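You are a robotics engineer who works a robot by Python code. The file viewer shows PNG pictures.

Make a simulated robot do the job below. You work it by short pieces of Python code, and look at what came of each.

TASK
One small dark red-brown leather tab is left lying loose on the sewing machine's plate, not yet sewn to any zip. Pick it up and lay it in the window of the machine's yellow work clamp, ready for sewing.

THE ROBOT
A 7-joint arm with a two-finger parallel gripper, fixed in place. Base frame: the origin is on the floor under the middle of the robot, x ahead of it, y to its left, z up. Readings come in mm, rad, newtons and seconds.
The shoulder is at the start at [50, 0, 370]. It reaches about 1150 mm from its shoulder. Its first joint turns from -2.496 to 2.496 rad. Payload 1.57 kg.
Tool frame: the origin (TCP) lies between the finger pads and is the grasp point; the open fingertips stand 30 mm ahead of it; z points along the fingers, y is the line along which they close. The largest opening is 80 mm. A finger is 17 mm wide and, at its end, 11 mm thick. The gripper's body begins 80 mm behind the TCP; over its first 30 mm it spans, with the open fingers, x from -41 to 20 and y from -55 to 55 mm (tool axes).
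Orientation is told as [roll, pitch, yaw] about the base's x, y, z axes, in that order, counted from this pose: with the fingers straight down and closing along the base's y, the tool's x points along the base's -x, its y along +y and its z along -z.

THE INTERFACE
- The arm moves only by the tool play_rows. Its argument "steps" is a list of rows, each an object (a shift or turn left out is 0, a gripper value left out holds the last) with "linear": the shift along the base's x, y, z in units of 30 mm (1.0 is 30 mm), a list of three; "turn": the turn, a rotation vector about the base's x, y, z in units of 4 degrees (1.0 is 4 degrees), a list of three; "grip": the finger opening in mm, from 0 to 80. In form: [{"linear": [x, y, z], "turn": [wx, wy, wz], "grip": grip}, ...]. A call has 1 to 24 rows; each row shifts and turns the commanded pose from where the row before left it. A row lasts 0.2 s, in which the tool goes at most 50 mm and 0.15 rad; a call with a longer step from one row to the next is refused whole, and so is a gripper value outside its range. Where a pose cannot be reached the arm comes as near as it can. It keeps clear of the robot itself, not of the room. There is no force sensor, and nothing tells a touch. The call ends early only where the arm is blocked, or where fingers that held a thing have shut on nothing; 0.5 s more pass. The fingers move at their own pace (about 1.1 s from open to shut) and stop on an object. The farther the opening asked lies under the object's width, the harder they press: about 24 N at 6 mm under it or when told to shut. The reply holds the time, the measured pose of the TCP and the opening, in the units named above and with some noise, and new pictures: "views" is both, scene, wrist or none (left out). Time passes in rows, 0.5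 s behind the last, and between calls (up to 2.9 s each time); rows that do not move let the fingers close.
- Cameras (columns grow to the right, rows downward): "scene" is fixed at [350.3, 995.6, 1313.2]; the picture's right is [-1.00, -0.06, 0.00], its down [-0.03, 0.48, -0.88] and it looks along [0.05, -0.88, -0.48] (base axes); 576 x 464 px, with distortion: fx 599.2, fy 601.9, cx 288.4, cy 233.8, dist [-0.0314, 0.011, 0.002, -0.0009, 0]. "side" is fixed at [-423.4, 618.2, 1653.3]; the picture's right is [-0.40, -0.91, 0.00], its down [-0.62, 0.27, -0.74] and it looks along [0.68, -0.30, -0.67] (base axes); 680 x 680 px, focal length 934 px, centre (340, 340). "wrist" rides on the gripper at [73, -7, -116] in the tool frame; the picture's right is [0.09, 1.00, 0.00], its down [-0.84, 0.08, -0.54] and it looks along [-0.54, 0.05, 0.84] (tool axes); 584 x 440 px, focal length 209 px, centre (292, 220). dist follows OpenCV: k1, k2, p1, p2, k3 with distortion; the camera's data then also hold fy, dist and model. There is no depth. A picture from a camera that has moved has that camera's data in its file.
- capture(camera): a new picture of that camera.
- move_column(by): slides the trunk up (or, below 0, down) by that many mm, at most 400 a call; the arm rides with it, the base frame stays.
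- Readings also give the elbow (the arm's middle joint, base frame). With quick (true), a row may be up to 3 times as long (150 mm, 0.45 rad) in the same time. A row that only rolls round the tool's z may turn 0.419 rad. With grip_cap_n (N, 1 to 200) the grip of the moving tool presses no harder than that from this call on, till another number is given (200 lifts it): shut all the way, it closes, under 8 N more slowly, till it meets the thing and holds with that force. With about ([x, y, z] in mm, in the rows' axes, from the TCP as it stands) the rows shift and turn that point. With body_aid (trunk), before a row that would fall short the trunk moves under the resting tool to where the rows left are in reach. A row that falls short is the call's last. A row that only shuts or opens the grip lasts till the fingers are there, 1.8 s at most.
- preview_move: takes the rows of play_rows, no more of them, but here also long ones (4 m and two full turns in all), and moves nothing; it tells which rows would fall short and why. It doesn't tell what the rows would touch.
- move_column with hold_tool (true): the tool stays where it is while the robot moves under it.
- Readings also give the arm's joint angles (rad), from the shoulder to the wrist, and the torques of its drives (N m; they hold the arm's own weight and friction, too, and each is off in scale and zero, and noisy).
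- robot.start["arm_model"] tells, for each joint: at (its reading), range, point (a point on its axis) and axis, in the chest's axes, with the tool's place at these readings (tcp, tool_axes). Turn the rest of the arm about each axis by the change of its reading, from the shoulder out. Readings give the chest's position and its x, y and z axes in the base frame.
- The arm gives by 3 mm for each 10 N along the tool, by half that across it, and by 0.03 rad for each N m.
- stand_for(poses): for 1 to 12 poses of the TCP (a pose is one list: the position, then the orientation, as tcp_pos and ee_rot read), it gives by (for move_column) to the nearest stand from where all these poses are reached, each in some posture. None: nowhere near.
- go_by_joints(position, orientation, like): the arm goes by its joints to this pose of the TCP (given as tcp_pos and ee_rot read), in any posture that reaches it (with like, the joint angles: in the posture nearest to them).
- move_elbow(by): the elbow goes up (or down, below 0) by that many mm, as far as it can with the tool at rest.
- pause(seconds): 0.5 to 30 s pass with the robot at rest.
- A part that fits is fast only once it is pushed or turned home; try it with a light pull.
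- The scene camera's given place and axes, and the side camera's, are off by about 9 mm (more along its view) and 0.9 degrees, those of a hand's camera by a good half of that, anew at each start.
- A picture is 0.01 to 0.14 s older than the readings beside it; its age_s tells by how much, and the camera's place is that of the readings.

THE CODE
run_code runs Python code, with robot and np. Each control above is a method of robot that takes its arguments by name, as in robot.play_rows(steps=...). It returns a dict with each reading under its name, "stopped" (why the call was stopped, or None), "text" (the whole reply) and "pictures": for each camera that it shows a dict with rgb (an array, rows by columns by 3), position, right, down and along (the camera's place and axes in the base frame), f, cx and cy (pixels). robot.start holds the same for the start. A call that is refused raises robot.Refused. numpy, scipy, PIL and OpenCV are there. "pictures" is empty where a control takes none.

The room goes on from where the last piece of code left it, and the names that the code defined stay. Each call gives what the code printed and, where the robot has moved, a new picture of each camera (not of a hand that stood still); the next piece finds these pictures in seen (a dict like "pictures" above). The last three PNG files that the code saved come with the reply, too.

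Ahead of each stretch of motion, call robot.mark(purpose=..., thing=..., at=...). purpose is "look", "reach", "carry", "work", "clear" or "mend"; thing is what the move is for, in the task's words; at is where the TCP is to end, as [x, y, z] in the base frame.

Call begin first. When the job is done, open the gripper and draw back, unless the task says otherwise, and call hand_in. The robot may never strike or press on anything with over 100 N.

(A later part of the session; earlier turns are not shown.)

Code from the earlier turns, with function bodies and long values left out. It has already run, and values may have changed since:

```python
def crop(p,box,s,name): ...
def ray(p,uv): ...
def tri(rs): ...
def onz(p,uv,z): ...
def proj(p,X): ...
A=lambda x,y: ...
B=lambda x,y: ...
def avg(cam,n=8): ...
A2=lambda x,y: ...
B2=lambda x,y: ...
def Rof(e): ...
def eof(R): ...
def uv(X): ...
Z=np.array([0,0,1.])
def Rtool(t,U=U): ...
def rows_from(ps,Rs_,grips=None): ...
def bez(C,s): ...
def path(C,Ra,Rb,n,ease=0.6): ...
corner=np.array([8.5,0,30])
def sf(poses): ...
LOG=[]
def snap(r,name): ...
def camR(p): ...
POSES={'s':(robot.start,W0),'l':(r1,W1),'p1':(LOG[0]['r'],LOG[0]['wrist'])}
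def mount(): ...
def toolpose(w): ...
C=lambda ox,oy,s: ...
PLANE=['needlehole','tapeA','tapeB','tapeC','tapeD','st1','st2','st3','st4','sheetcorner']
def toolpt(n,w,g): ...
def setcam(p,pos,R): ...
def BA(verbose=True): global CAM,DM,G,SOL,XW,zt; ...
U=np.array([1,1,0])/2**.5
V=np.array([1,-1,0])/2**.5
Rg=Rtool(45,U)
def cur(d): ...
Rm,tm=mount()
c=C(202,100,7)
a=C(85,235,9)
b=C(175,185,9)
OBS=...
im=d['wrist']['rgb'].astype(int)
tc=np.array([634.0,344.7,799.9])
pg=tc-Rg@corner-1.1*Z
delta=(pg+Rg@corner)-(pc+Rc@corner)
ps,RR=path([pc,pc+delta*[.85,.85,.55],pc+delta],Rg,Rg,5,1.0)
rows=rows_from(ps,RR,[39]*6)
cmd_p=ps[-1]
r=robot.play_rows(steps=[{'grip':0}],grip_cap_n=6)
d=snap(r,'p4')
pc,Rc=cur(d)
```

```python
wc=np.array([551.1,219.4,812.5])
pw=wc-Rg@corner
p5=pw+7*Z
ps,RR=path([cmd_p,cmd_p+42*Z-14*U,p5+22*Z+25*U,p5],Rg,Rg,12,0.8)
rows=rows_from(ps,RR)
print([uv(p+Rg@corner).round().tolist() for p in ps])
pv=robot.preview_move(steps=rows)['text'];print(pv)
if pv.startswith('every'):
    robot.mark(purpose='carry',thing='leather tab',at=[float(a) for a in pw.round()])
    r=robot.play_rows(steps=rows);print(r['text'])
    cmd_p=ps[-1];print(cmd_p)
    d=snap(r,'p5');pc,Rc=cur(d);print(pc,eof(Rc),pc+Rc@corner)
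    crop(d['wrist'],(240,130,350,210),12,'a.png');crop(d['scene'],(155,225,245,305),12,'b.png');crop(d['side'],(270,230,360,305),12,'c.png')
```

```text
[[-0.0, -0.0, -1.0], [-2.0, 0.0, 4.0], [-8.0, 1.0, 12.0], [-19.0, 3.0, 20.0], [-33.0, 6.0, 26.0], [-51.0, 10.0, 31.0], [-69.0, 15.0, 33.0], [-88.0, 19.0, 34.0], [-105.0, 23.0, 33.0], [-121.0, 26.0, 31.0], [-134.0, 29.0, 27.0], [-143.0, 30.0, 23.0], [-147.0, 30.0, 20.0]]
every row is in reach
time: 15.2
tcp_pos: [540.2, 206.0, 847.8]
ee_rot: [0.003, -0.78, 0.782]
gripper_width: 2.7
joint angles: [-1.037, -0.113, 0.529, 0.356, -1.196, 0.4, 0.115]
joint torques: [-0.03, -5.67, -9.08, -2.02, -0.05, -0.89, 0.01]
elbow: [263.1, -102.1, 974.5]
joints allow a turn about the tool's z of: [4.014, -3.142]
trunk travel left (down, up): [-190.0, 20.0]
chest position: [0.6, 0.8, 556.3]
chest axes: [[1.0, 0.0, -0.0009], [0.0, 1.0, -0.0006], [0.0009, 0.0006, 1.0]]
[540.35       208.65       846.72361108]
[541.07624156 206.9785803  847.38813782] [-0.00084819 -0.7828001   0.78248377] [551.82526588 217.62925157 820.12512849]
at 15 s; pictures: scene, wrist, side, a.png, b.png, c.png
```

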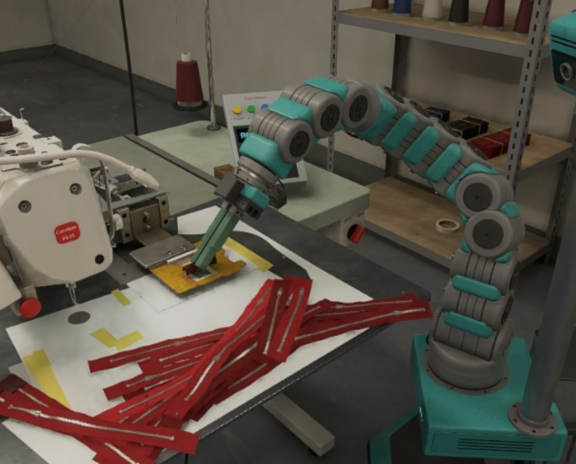

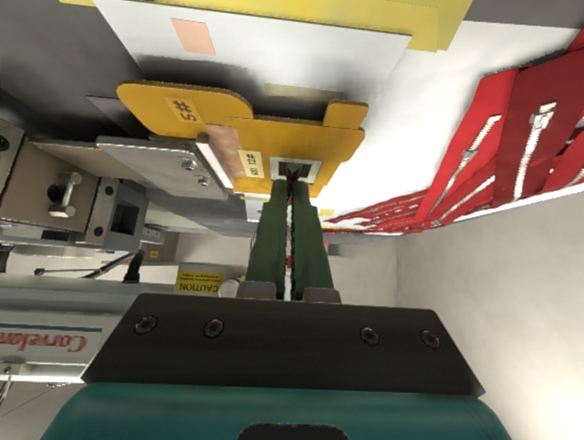

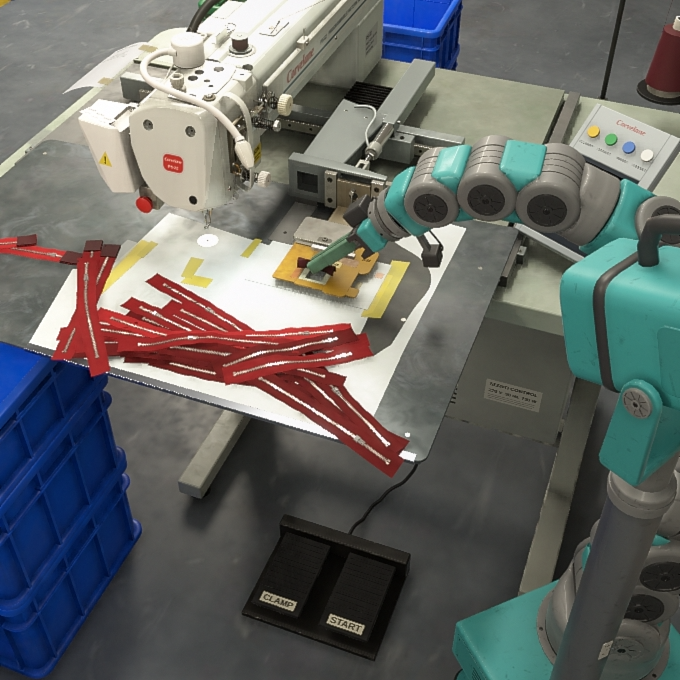

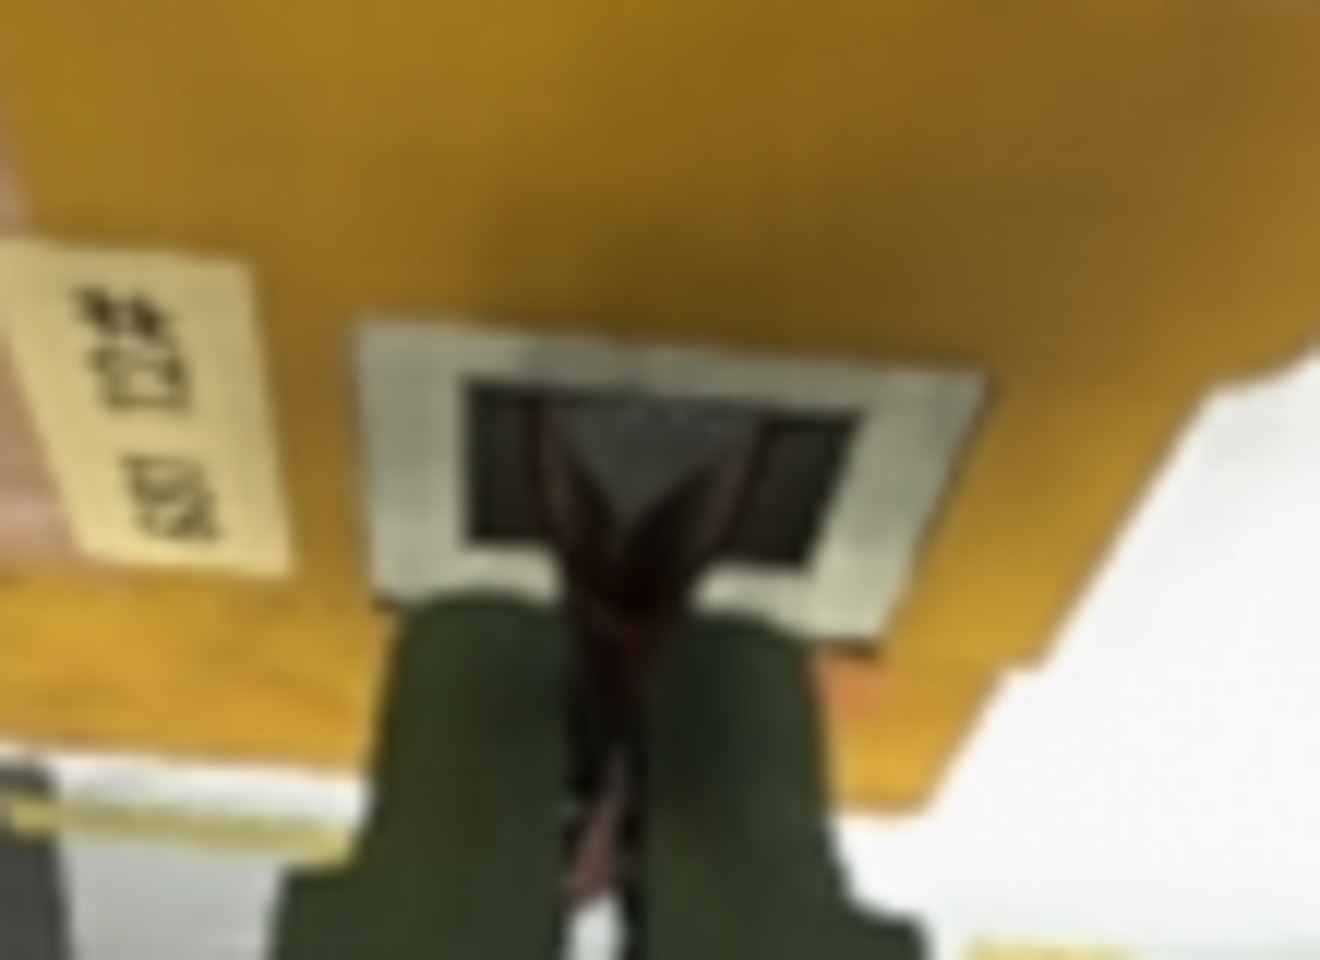

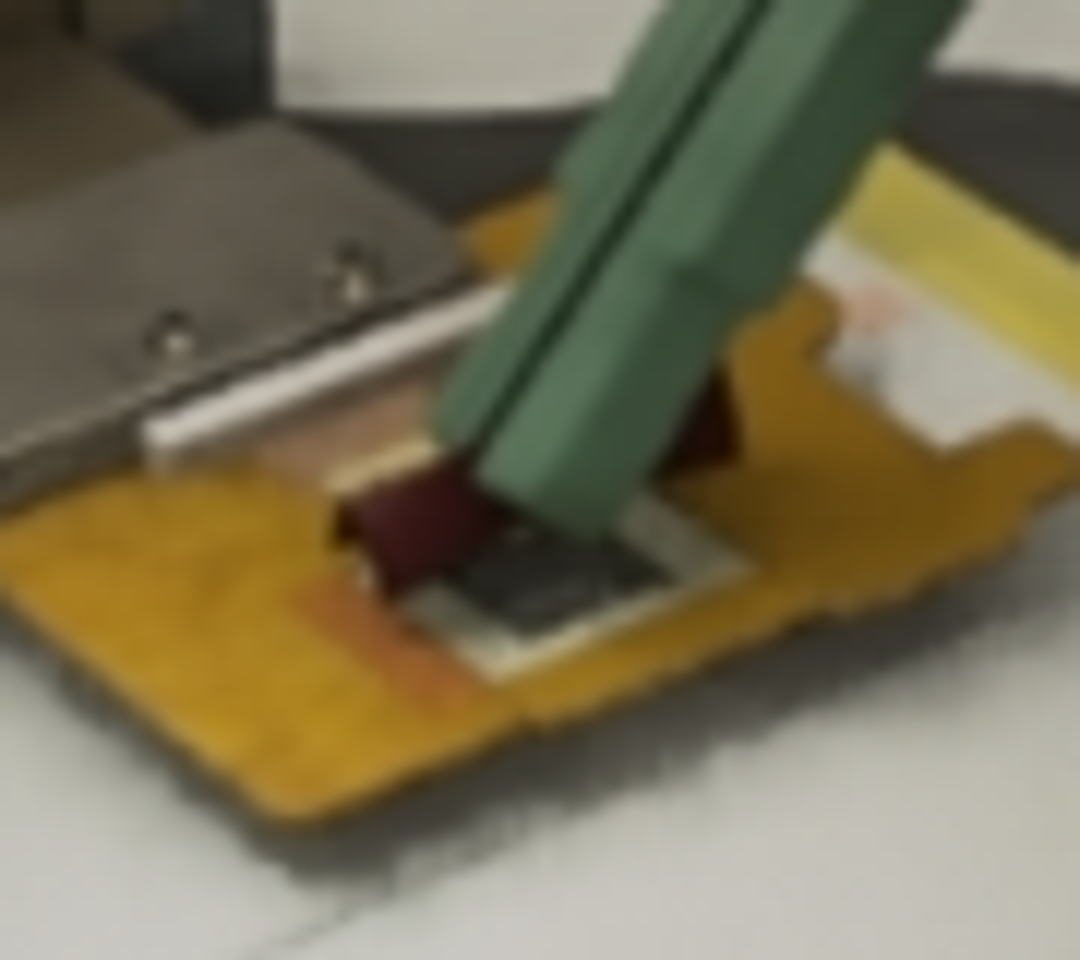

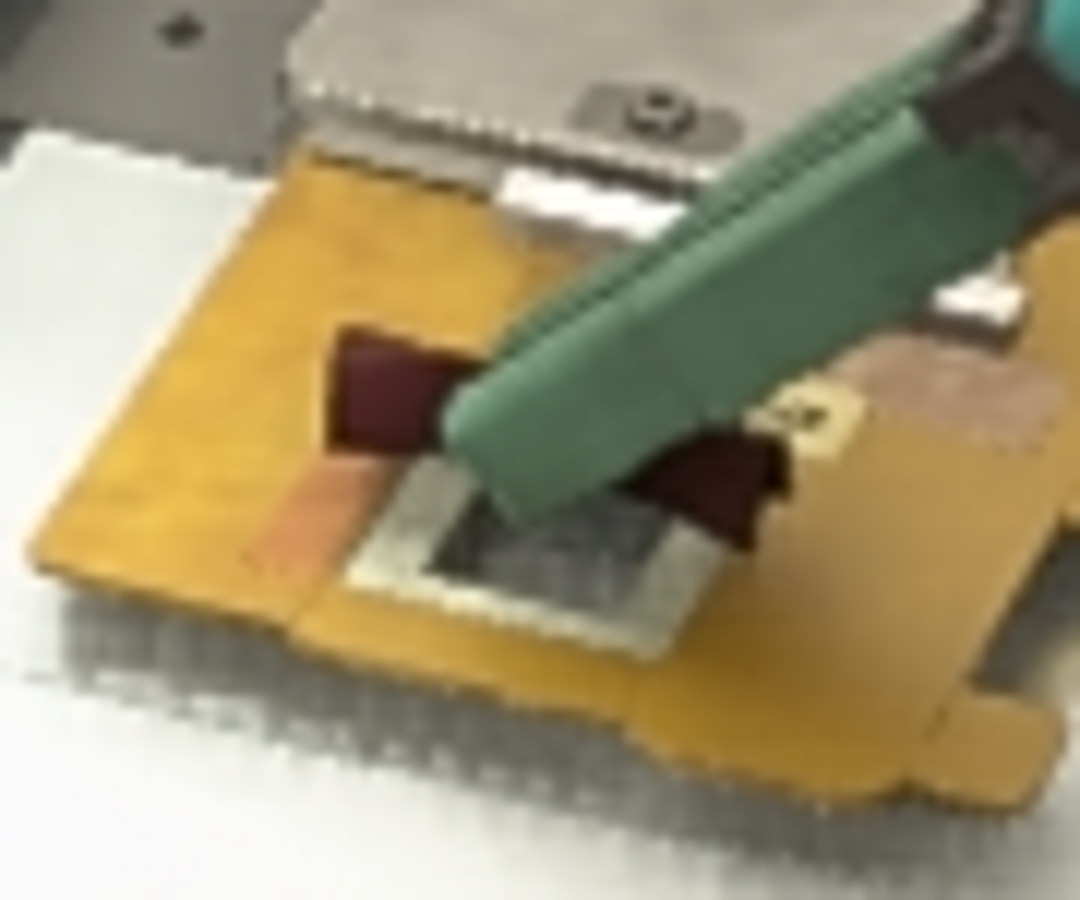

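```python
POSES['p5']=(LOG[-1]['r'],LOG[-1]['wrist'])
c=C(240,130,12);a=C(155,225,12);b=C(270,230,12)
for k,q in dict(win2=(462,378),win3=(870,411),win4=(808,571),win1=(467,545),fr2=(355,322),fr3=(990,372),fr4=(880,645),fr1=(372,598)).items(): OBS.append(('wrist','p5',k,c(*q),.35))
BA()
t4,e=tri([ray(CAM['scene'],np.array(a(388,603))+.5),ray(CAM['side'],np.array(b(328,450))+.5)]);print(uv(t4)-uv(wc),e)
t3,e=tri([ray(CAM['scene'],np.array(a(742,460))+.5),ray(CAM['side'],np.array(b(750,552))+.5),ray(CAM['p5'],np.array(c(772,415))+.5)]);print(uv(t3)-uv(wc),e)
t2,e=tri([ray(CAM['side'],np.array(b(792,495))+.5),ray(CAM['p5'],np.array(c(538,392))+.5)]);print(uv(t2)-uv(wc),e)
print(uv(pc+Rc@corner)-uv(wc))
```

```text
cost 48.15282517836424 cams [ -2.   13.9   7.4   0.2  -6.7  17.8  -2.9   1.1  -2.7  -1.4   2.8  -2.3
  -5.    1.4   0.4  -1.3 -11.4  -3.5] g [   4.7   16.5  -73.5   35.  -115.     0.9   10.3    7.8   29.7] zt 800.28 +- 0.57
pose corr [[ 0.   0.  -0.1 -0.2  0.6 -0.1]
 [ 0.   0.   0.  -0.   0.  -0. ]
 [ 0.5  0.2  0.6  0.2  0.4  0.5]
 [-0.4 -0.1  0.   0.2 -0.6  0.1]
 [-0.1 -0.2 -0.4  0.2 -0.3 -0.3]]
[]
tab [634.  344.8 800.6] z [800.7 800.6 800.7 800.5] len 57.0 29.5 ang 45.2 45.3
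win [551.  219.5 811.8] z [811.8 812.  811.9 811.5] len 24.5 23.2 ang 44.8 45.5
fr [551.  219.7 813. ] z [812.7 813.4 812.8 813. ] len 41.0 35.4 ang 44.8 45.1
[27.42676235 -3.85750212  8.16163523] [np.float64(0.3), np.float64(0.3)]
[-27.20599354  -4.70943455   8.18603271] [np.float64(0.1), np.float64(0.3), np.float64(0.5)]
[-27.93972607   7.21179572   8.32459764] [np.float64(0.2), np.float64(0.2)]
[-0.7392678   1.76494864  7.62512849]
at 15 s; pictures: none, as the robot has not moved
```

```python
delta=-1.5*V+0.3*U-6.4*Z
robot.mark(purpose='carry',thing='leather tab',at=[float(a) for a in (pc+delta).round()])
ps,RR=path([pc,pc+delta],Rg,Rg,3,1.0)
r=robot.play_rows(steps=rows_from(ps,RR));print(r['text'])
cmd_p=ps[-1]
robot.mark(purpose='clear',thing='leather tab',at=[float(a) for a in cmd_p.round()])
r=robot.play_rows(steps=[{'grip':42}]);print(r['text'])
d=snap(r,'p6');pc,Rc=cur(d);print(pc,eof(Rc),pc+Rc@corner)
crop(d['wrist'],(240,130,350,210),12,'a.png');crop(d['scene'],(155,225,245,305),12,'b.png');crop(d['side'],(270,230,360,305),12,'c.png')
```

```text
time: 16.1
tcp_pos: [539.1, 208.7, 841.1]
ee_rot: [0.001, -0.78, 0.782]
gripper_width: 2.7
joint angles: [-1.019, -0.112, 0.532, 0.363, -1.201, 0.394, 0.126]
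joint torques: [0.28, -6.38, -9.14, -2.89, -0.21, -0.74, 0.02]
elbow: [262.1, -99.4, 972.6]
joints allow a turn about the tool's z of: [4.014, -3.142]
trunk travel left (down, up): [-190.0, 20.0]
chest position: [0.6, 0.8, 556.3]
chest axes: [[1.0, 0.0, -0.0009], [0.0, 1.0, -0.0007], [0.0009, 0.0007, 1.0]]
time: 17.1
tcp_pos: [539.2, 208.7, 841.0]
ee_rot: [-0.01, -0.787, 0.786]
gripper_width: 42.1
joint angles: [-1.011, -0.112, 0.532, 0.367, -1.204, 0.393, 0.127]
joint torques: [0.39, -6.23, -8.8, -3.31, -0.21, -0.63, 0.06]
elbow: [261.6, -103.8, 972.4]
joints allow a turn about the tool's z of: [4.014, -3.142]
trunk travel left (down, up): [-190.0, 20.0]
chest position: [0.6, 0.8, 556.3]
chest axes: [[1.0, 0.0, -0.0009], [0.0, 1.0, -0.0007], [0.0009, 0.0007, 1.0]]
[539.20412526 208.43270346 841.11760646] [-0.00706515 -0.7869577   0.78642909] [550.1226674  219.07372508 813.91826646]
at 17 s; pictures: scene, wrist, side, a.png, b.png, c.png
```

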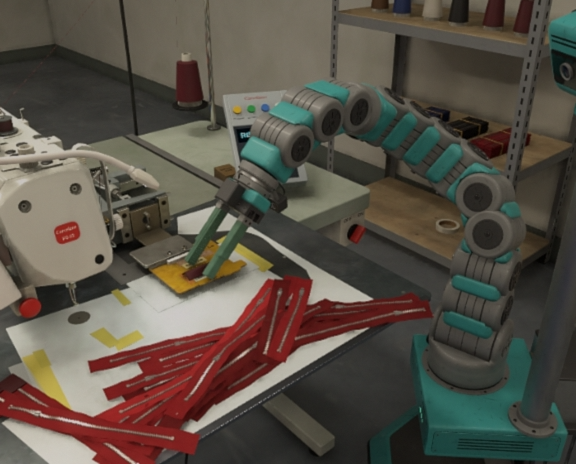

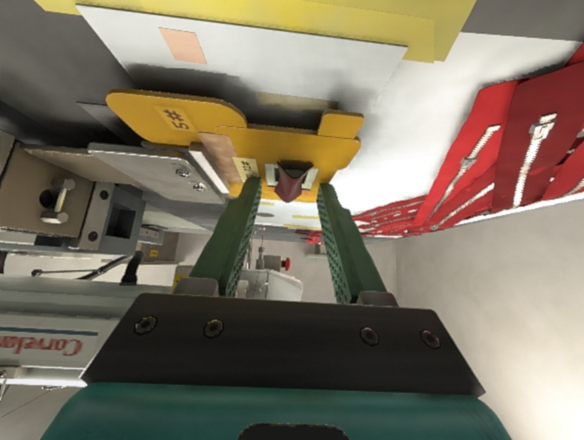

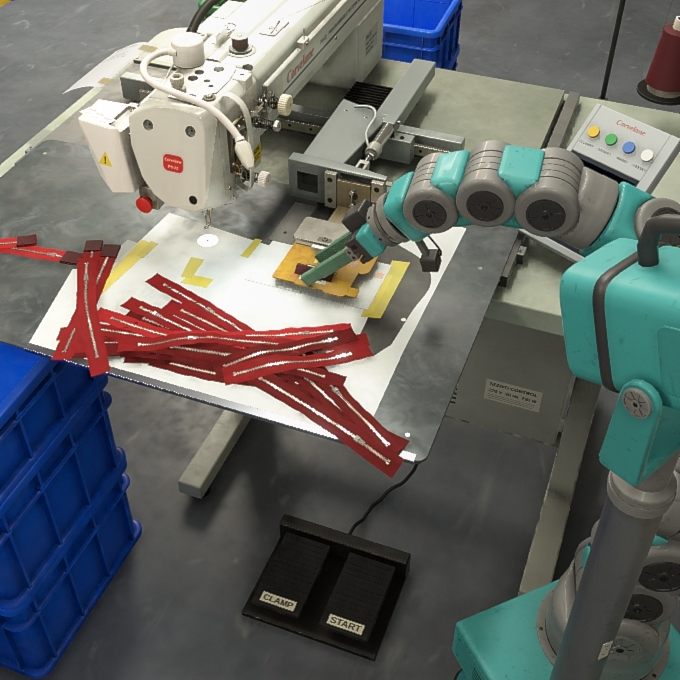

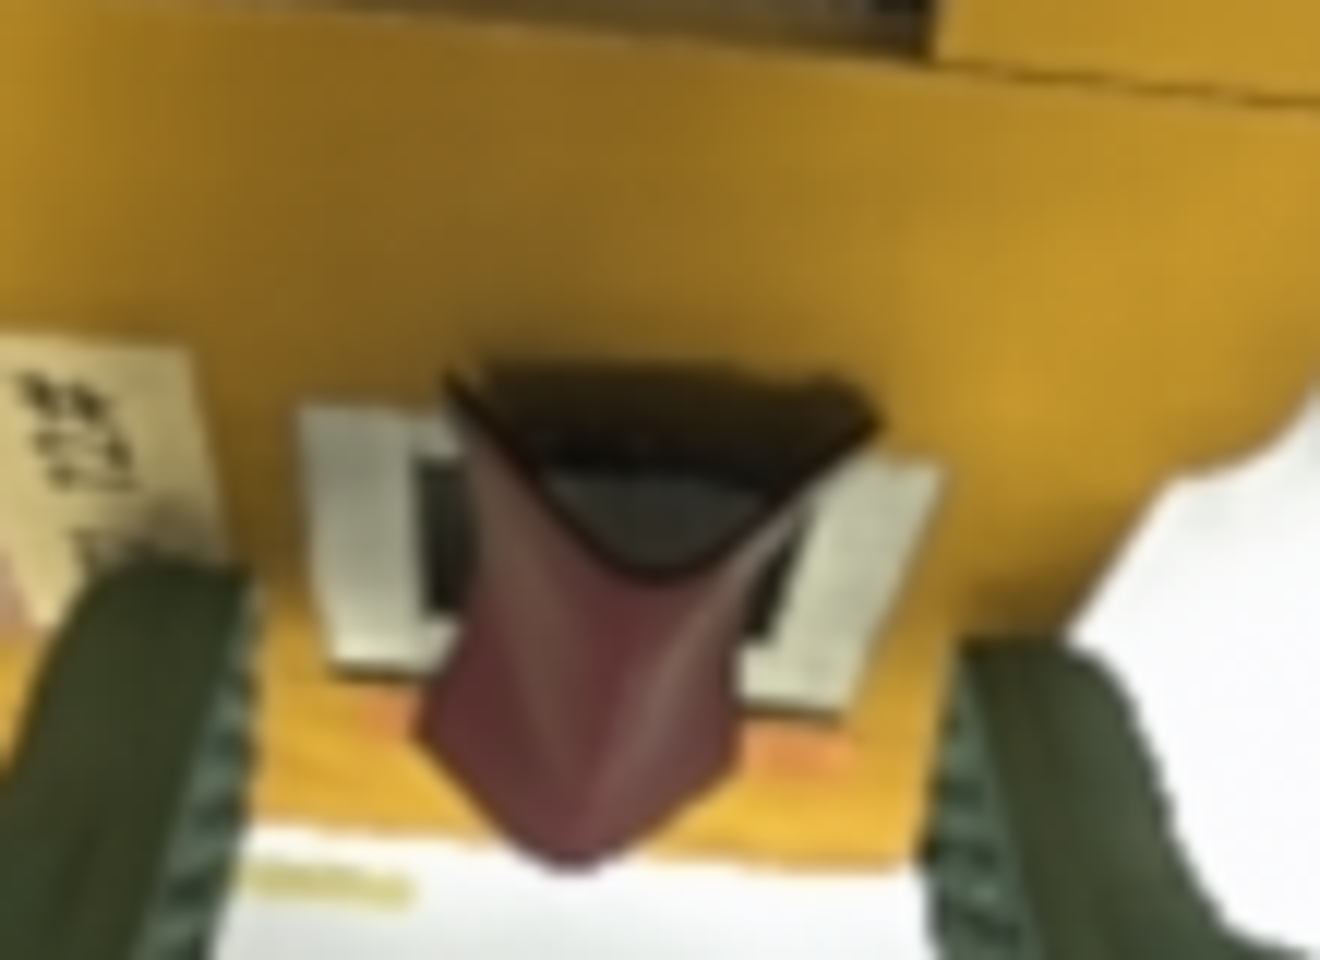

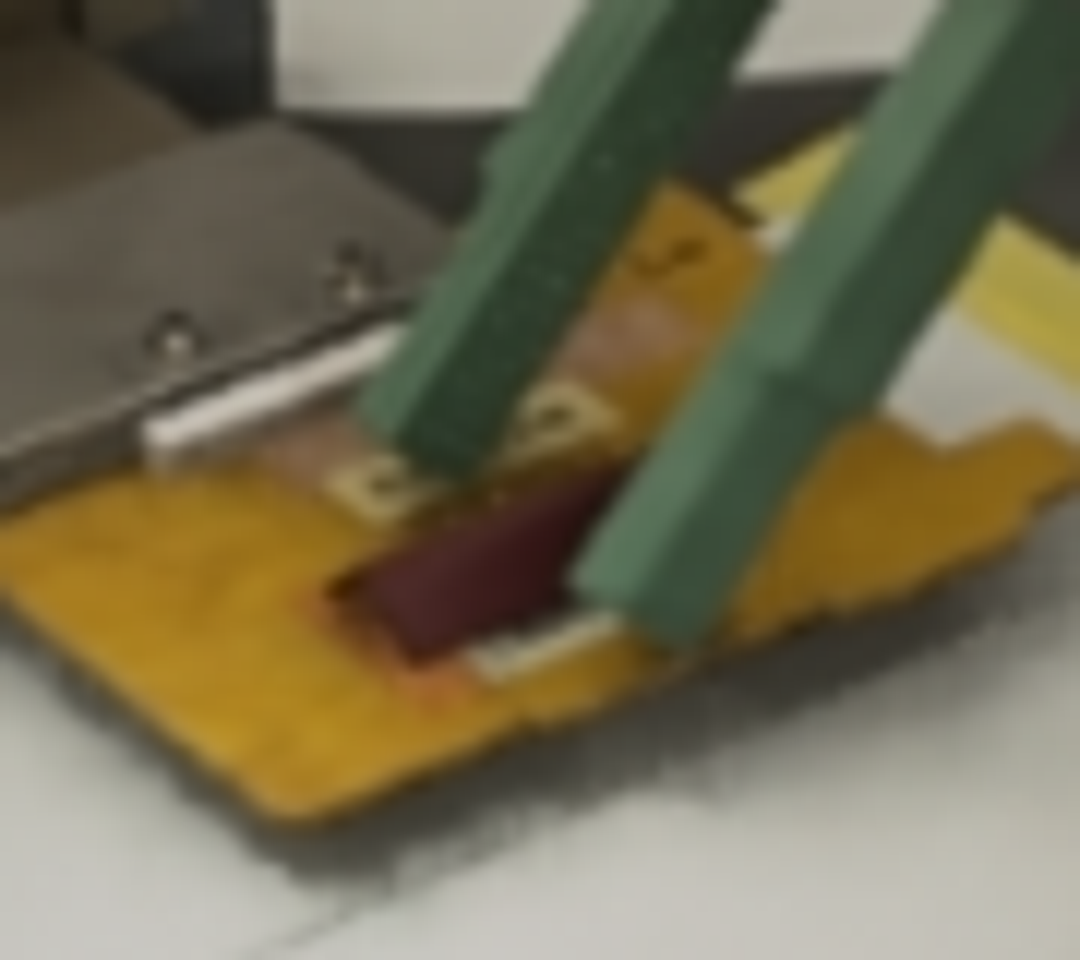

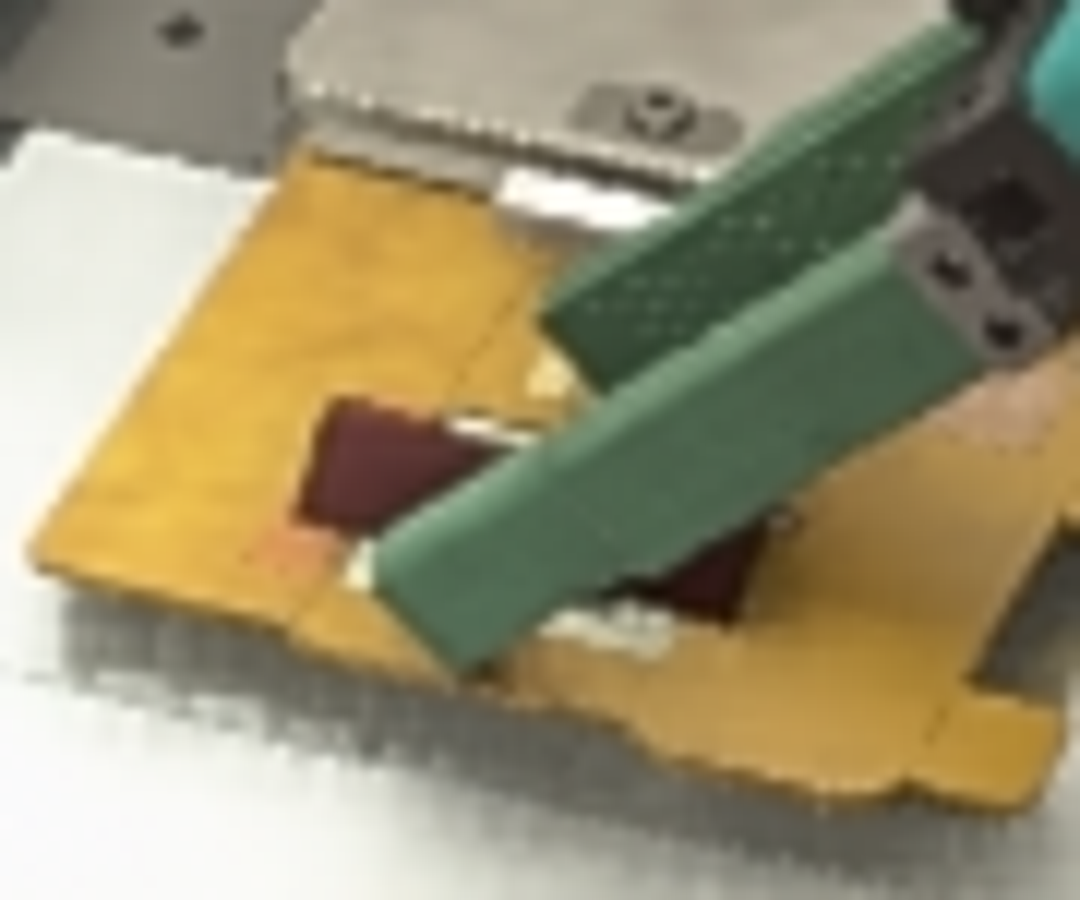

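```python
r=robot.pause(seconds=2);print(r['time'])
d=snap(r,'p7')
crop(d['wrist'],(240,130,350,210),12,'a.png');crop(d['scene'],(155,225,245,305),12,'b.png')
```

```text
19.1
at 19 s; pictures: scene, wrist, side, a.png, b.png
```

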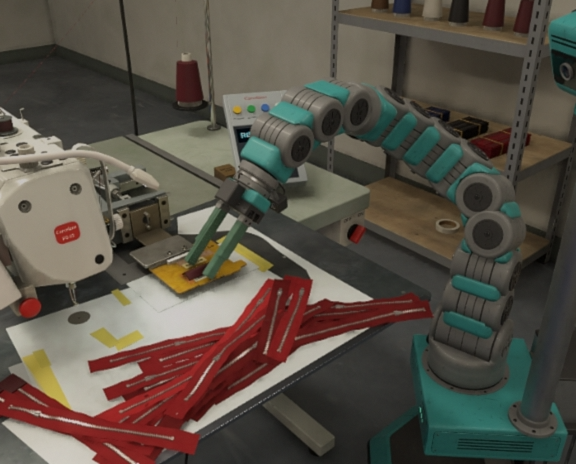

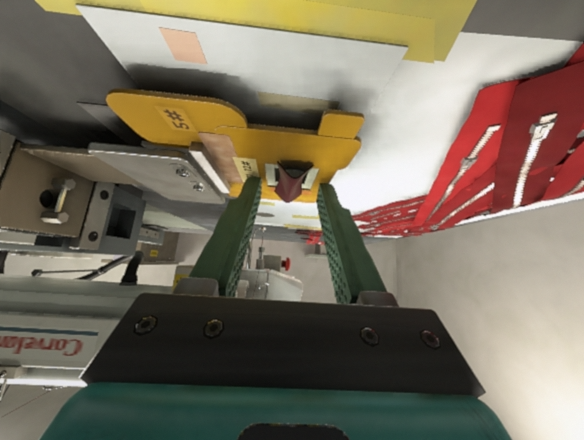

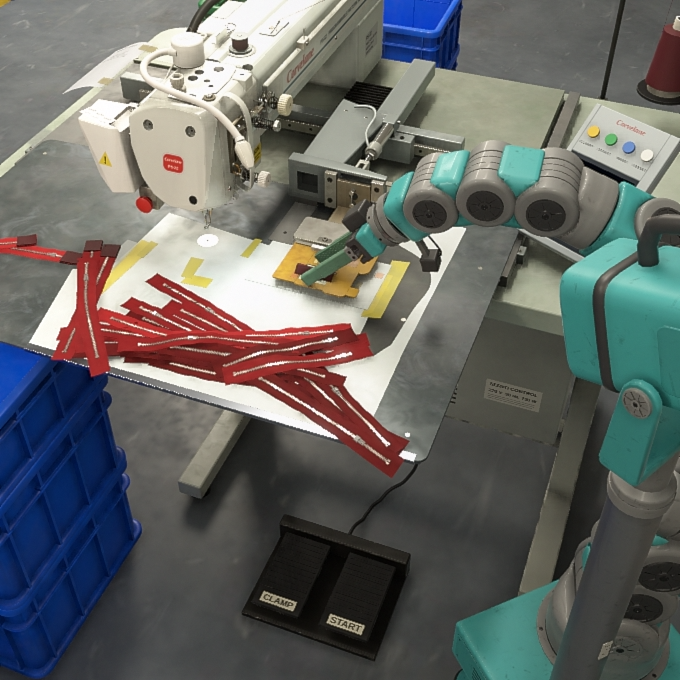

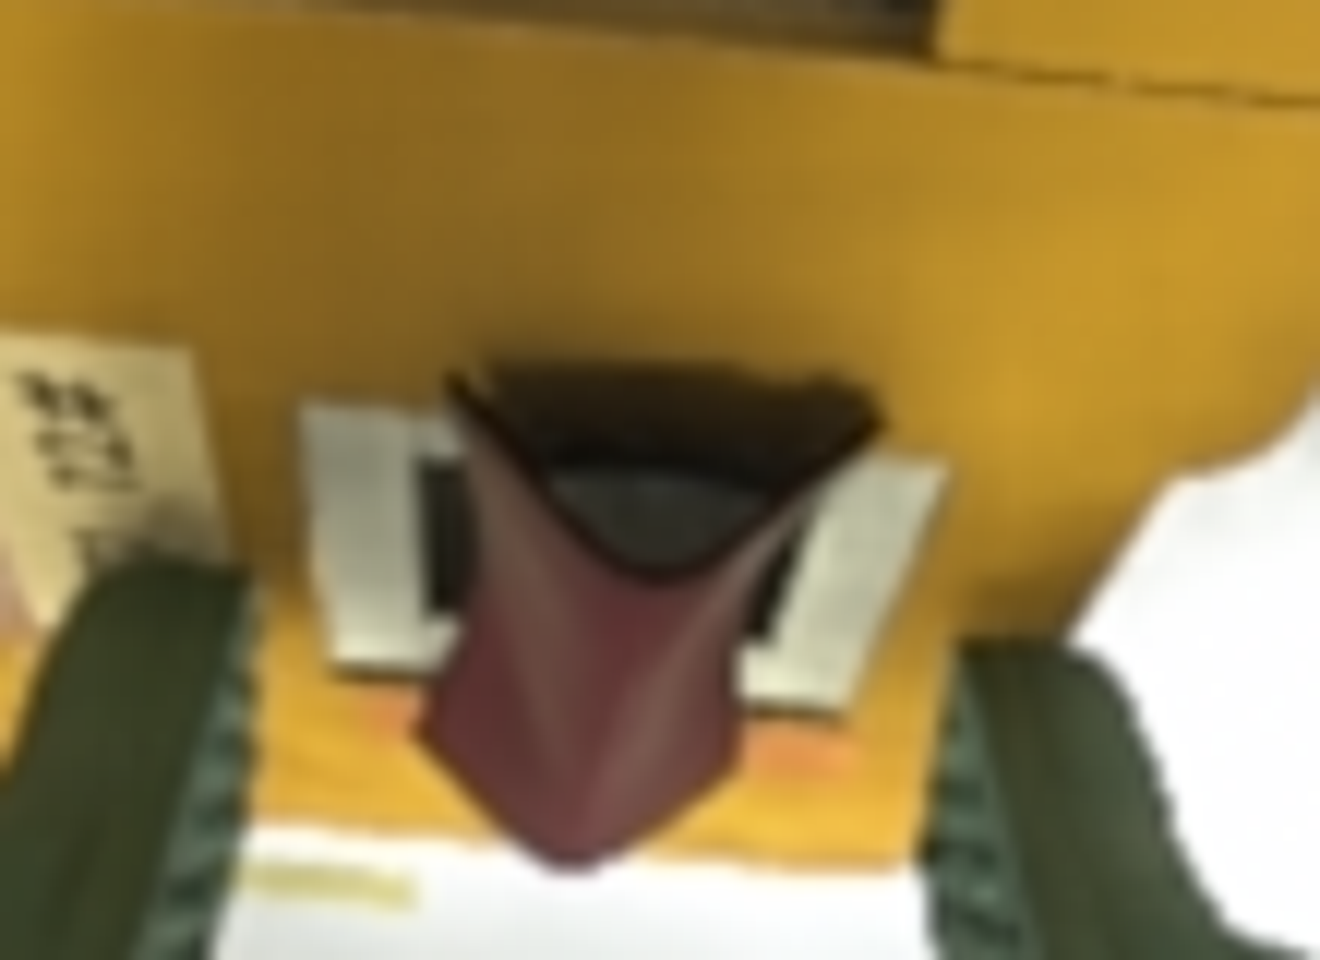

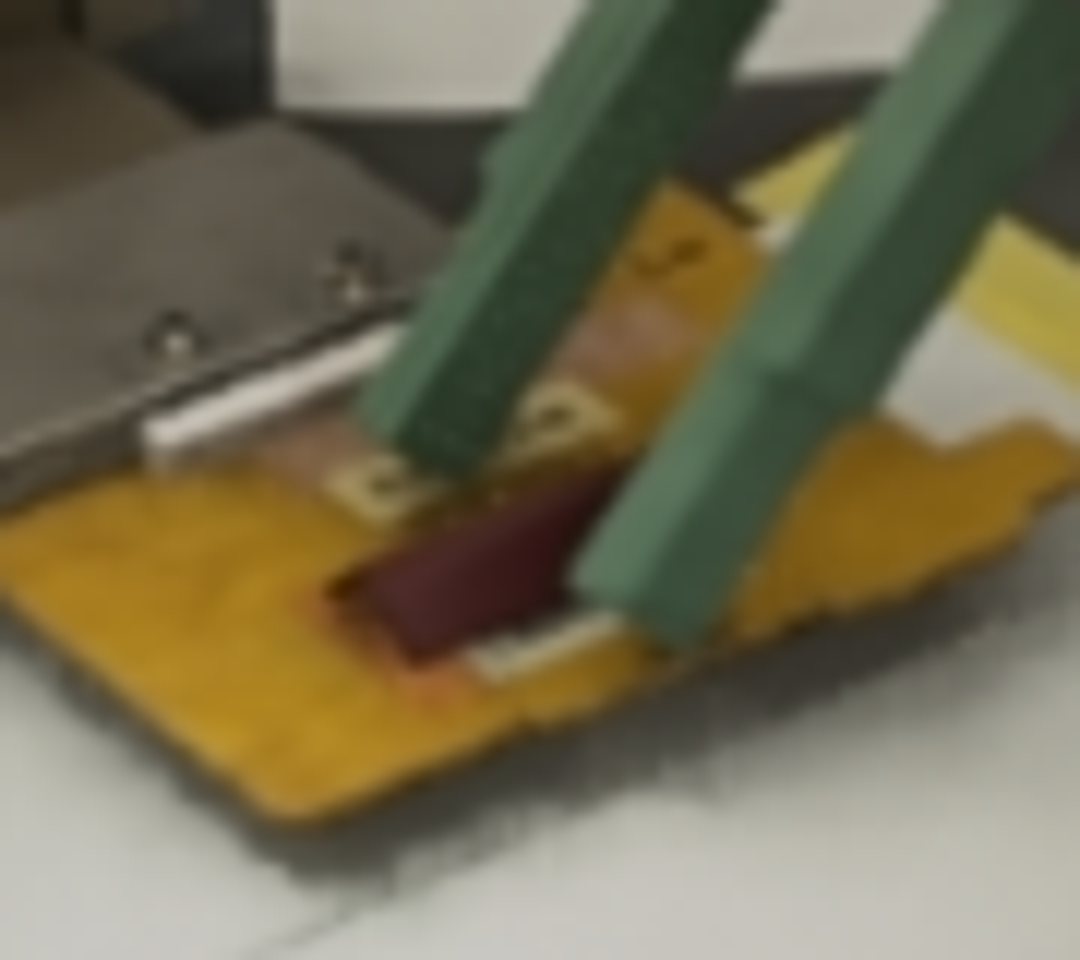

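```python
pc,Rc=cur(LOG[-1]);tip=pc+Rc@corner;print(tip)
tgt=np.array([551.0,219.6,813.6])
up=np.r_[(tgt-tip)[:2],15.0]
robot.mark(purpose='work',thing='leather tab',at=[float(a) for a in (tgt-Rg@corner).round()])
ps,RR=path([pc,pc+up],Rg,Rg,3,1.0)
rows=rows_from(ps,RR,[None,None,None,0])+[{'grip':0}]
r=robot.play_rows(steps=rows);print(r['text'])
if r['gripper_width']<4:
    ps,RR=path([pc+up,pc+(tgt-tip)],Rg,Rg,6,0.8)
    r=robot.play_rows(steps=rows_from(ps,RR));print(r['text'])
cmd_p=ps[-1]
d=snap(r,'p8');pc,Rc=cur(d);print(pc,eof(Rc),pc+Rc@corner)
crop(d['wrist'],(240,130,350,210),12,'a.png');crop(d['scene'],(155,225,245,305),12,'b.png');crop(d['side'],(270,230,360,305),12,'c.png')
```

```text
[550.15171966 218.95089481 814.02612655]
time: 20.9
tcp_pos: [538.7, 208.7, 856.0]
ee_rot: [0.001, -0.788, 0.783]
gripper_width: 26.5
joint angles: [-1.052, -0.112, 0.515, 0.351, -1.175, 0.401, 0.112]
joint torques: [-0.25, -5.42, -9.0, -3.77, -0.09, -0.82, 0.07]
elbow: [261.9, -97.2, 980.5]
joints allow a turn about the tool's z of: [4.014, -3.142]
trunk travel left (down, up): [-190.0, 20.0]
chest position: [0.6, 0.8, 556.3]
chest axes: [[1.0, 0.0, -0.0009], [0.0, 1.0, -0.0007], [0.0009, 0.0007, 1.0]]
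[539.42572635 209.44365416 857.92144957] [ 0.0013567  -0.78297297  0.78012458] [550.15666366 220.11926212 830.66106845]
at 22 s; pictures: scene, wrist, side, a.png, b.png, c.png
```

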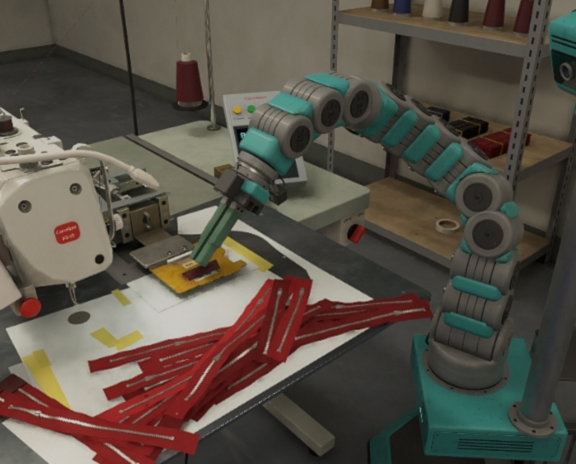

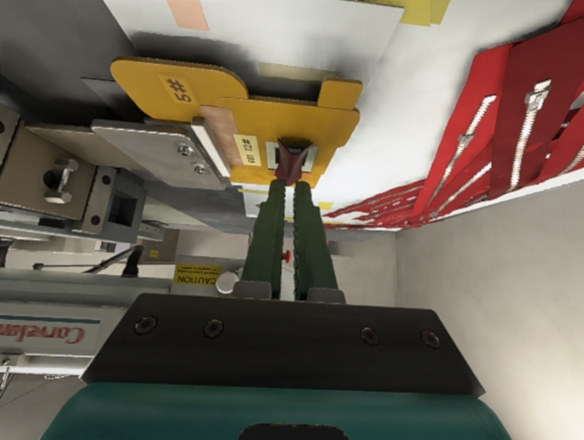

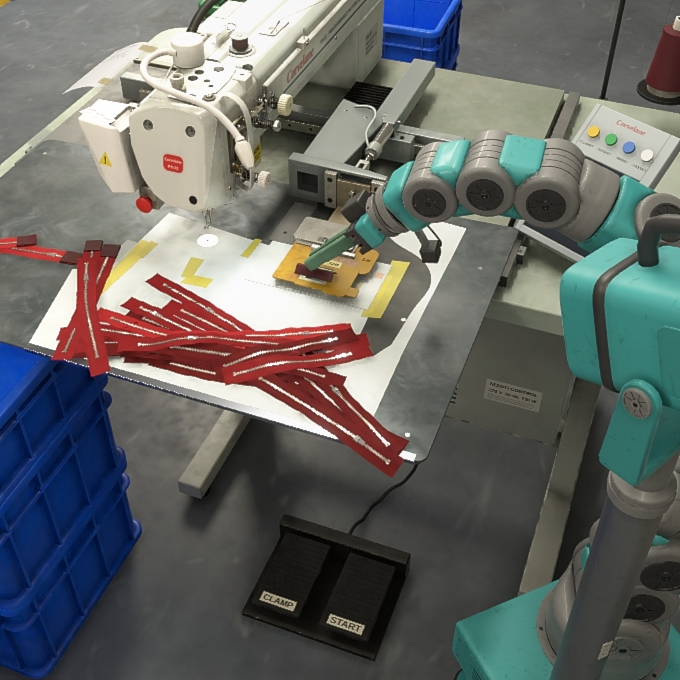

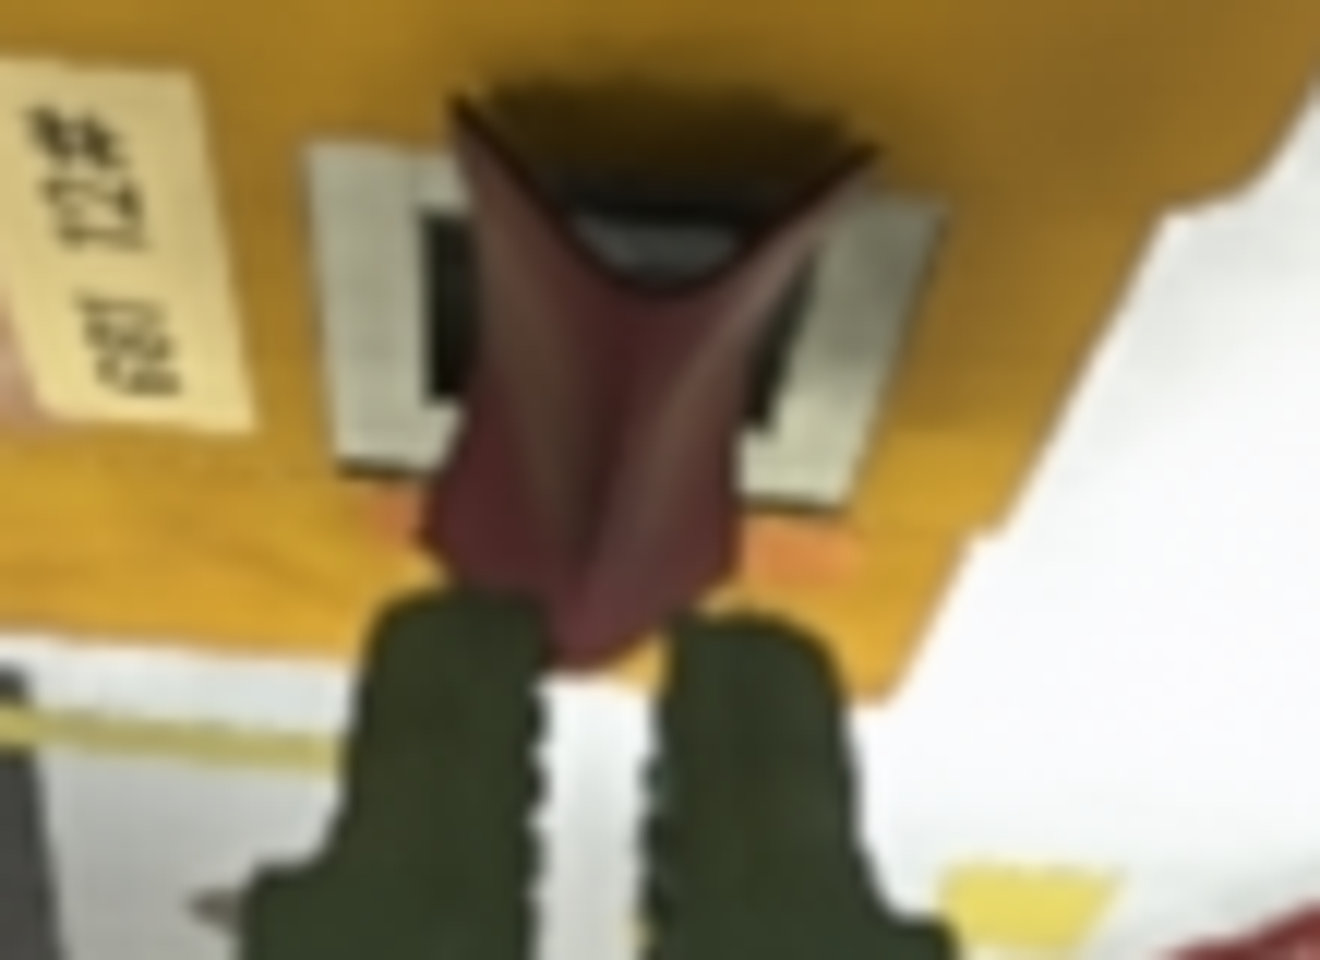

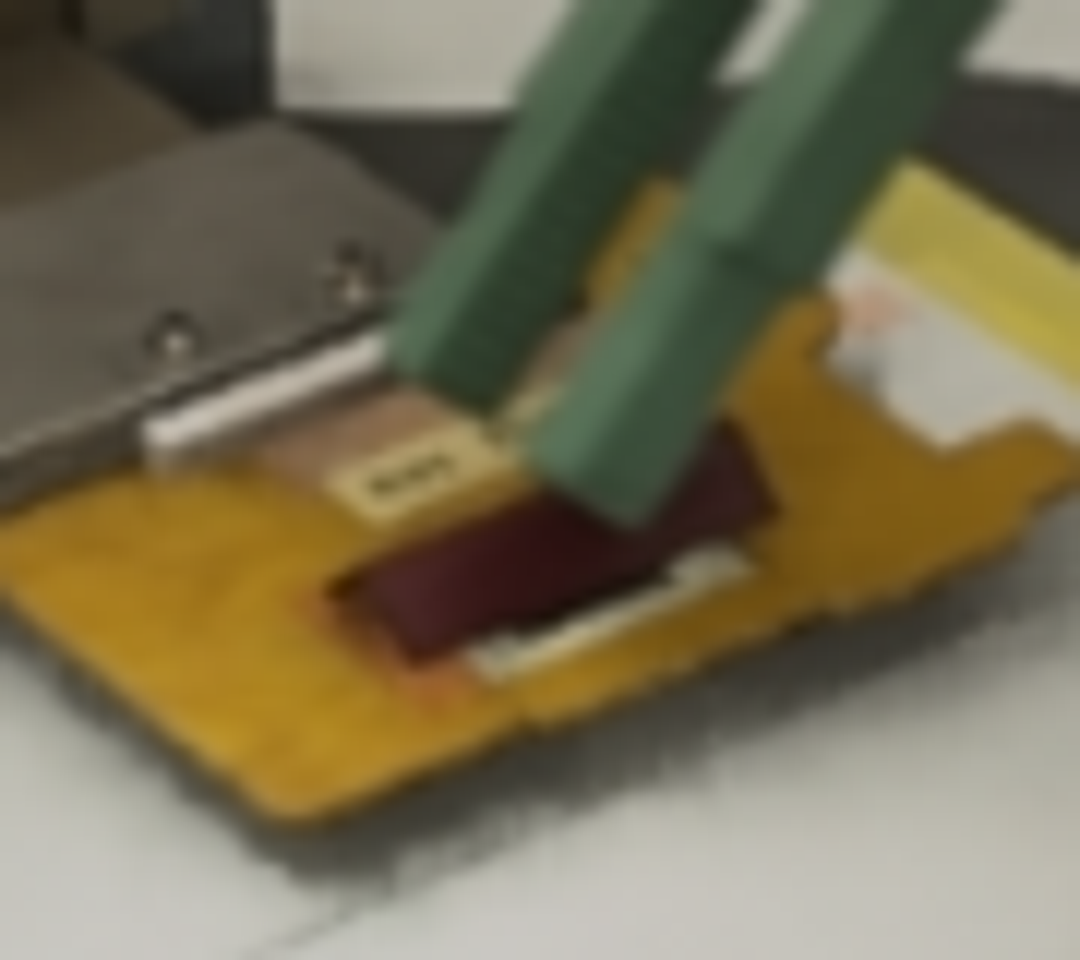

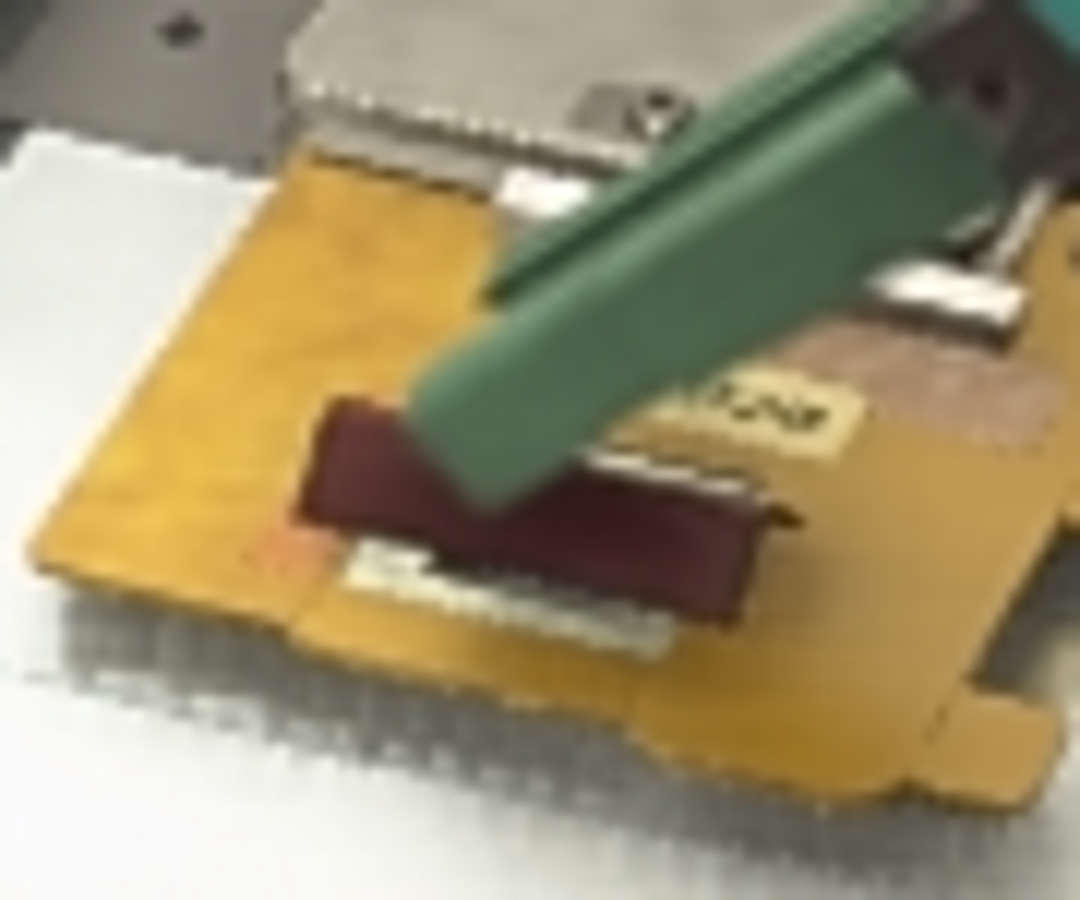

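```python
w=avg('wrist',2);pc,Rc=toolpose(w);print(pc,pc+Rc@corner)
robot.mark(purpose='work',thing='leather tab',at=[float(a) for a in (tgt-Rg@corner).round()])
delta=np.array([0.6,-0.3,-15.6])
ps,RR=path([pc,pc+delta],Rg,Rg,6,0.8)
r=robot.play_rows(steps=rows_from(ps,RR));print(r['text'])
cmd_p=ps[-1]
d=snap(r,'p9');pc,Rc=cur(d);print(pc,eof(Rc),pc+Rc@corner)
crop(d['wrist'],(240,130,350,210),12,'a.png');crop(d['scene'],(155,225,245,305),12,'b.png');crop(d['side'],(270,230,360,305),12,'c.png')
```

```text
[539.42572635 209.44365416 857.92144957] [550.15666366 220.11926212 830.66106845]
time: 23.7
tcp_pos: [540.9, 209.8, 841.7]
ee_rot: [0.001, -0.78, 0.78]
gripper_width: 0.0
joint angles: [-1.007, -0.108, 0.531, 0.365, -1.187, 0.391, 0.12]
joint torques: [-0.33, -6.15, -8.51, -2.43, -0.11, -0.57, 0.01]
elbow: [265.3, -97.9, 971.7]
joints allow a turn about the tool's z of: [4.014, -3.142]
trunk travel left (down, up): [-190.0, 20.0]
chest position: [0.6, 0.8, 556.3]
chest axes: [[1.0, 0.0, -0.0009], [0.0, 1.0, -0.0007], [0.0009, 0.0007, 1.0]]
[541.19649904 209.66240505 840.06837234] [ 0.0008945  -0.7825921   0.77972102] [551.93411673 220.3165283  812.80221705]
at 24 s; pictures: scene, wrist, side, a.png, b.png, c.png
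```

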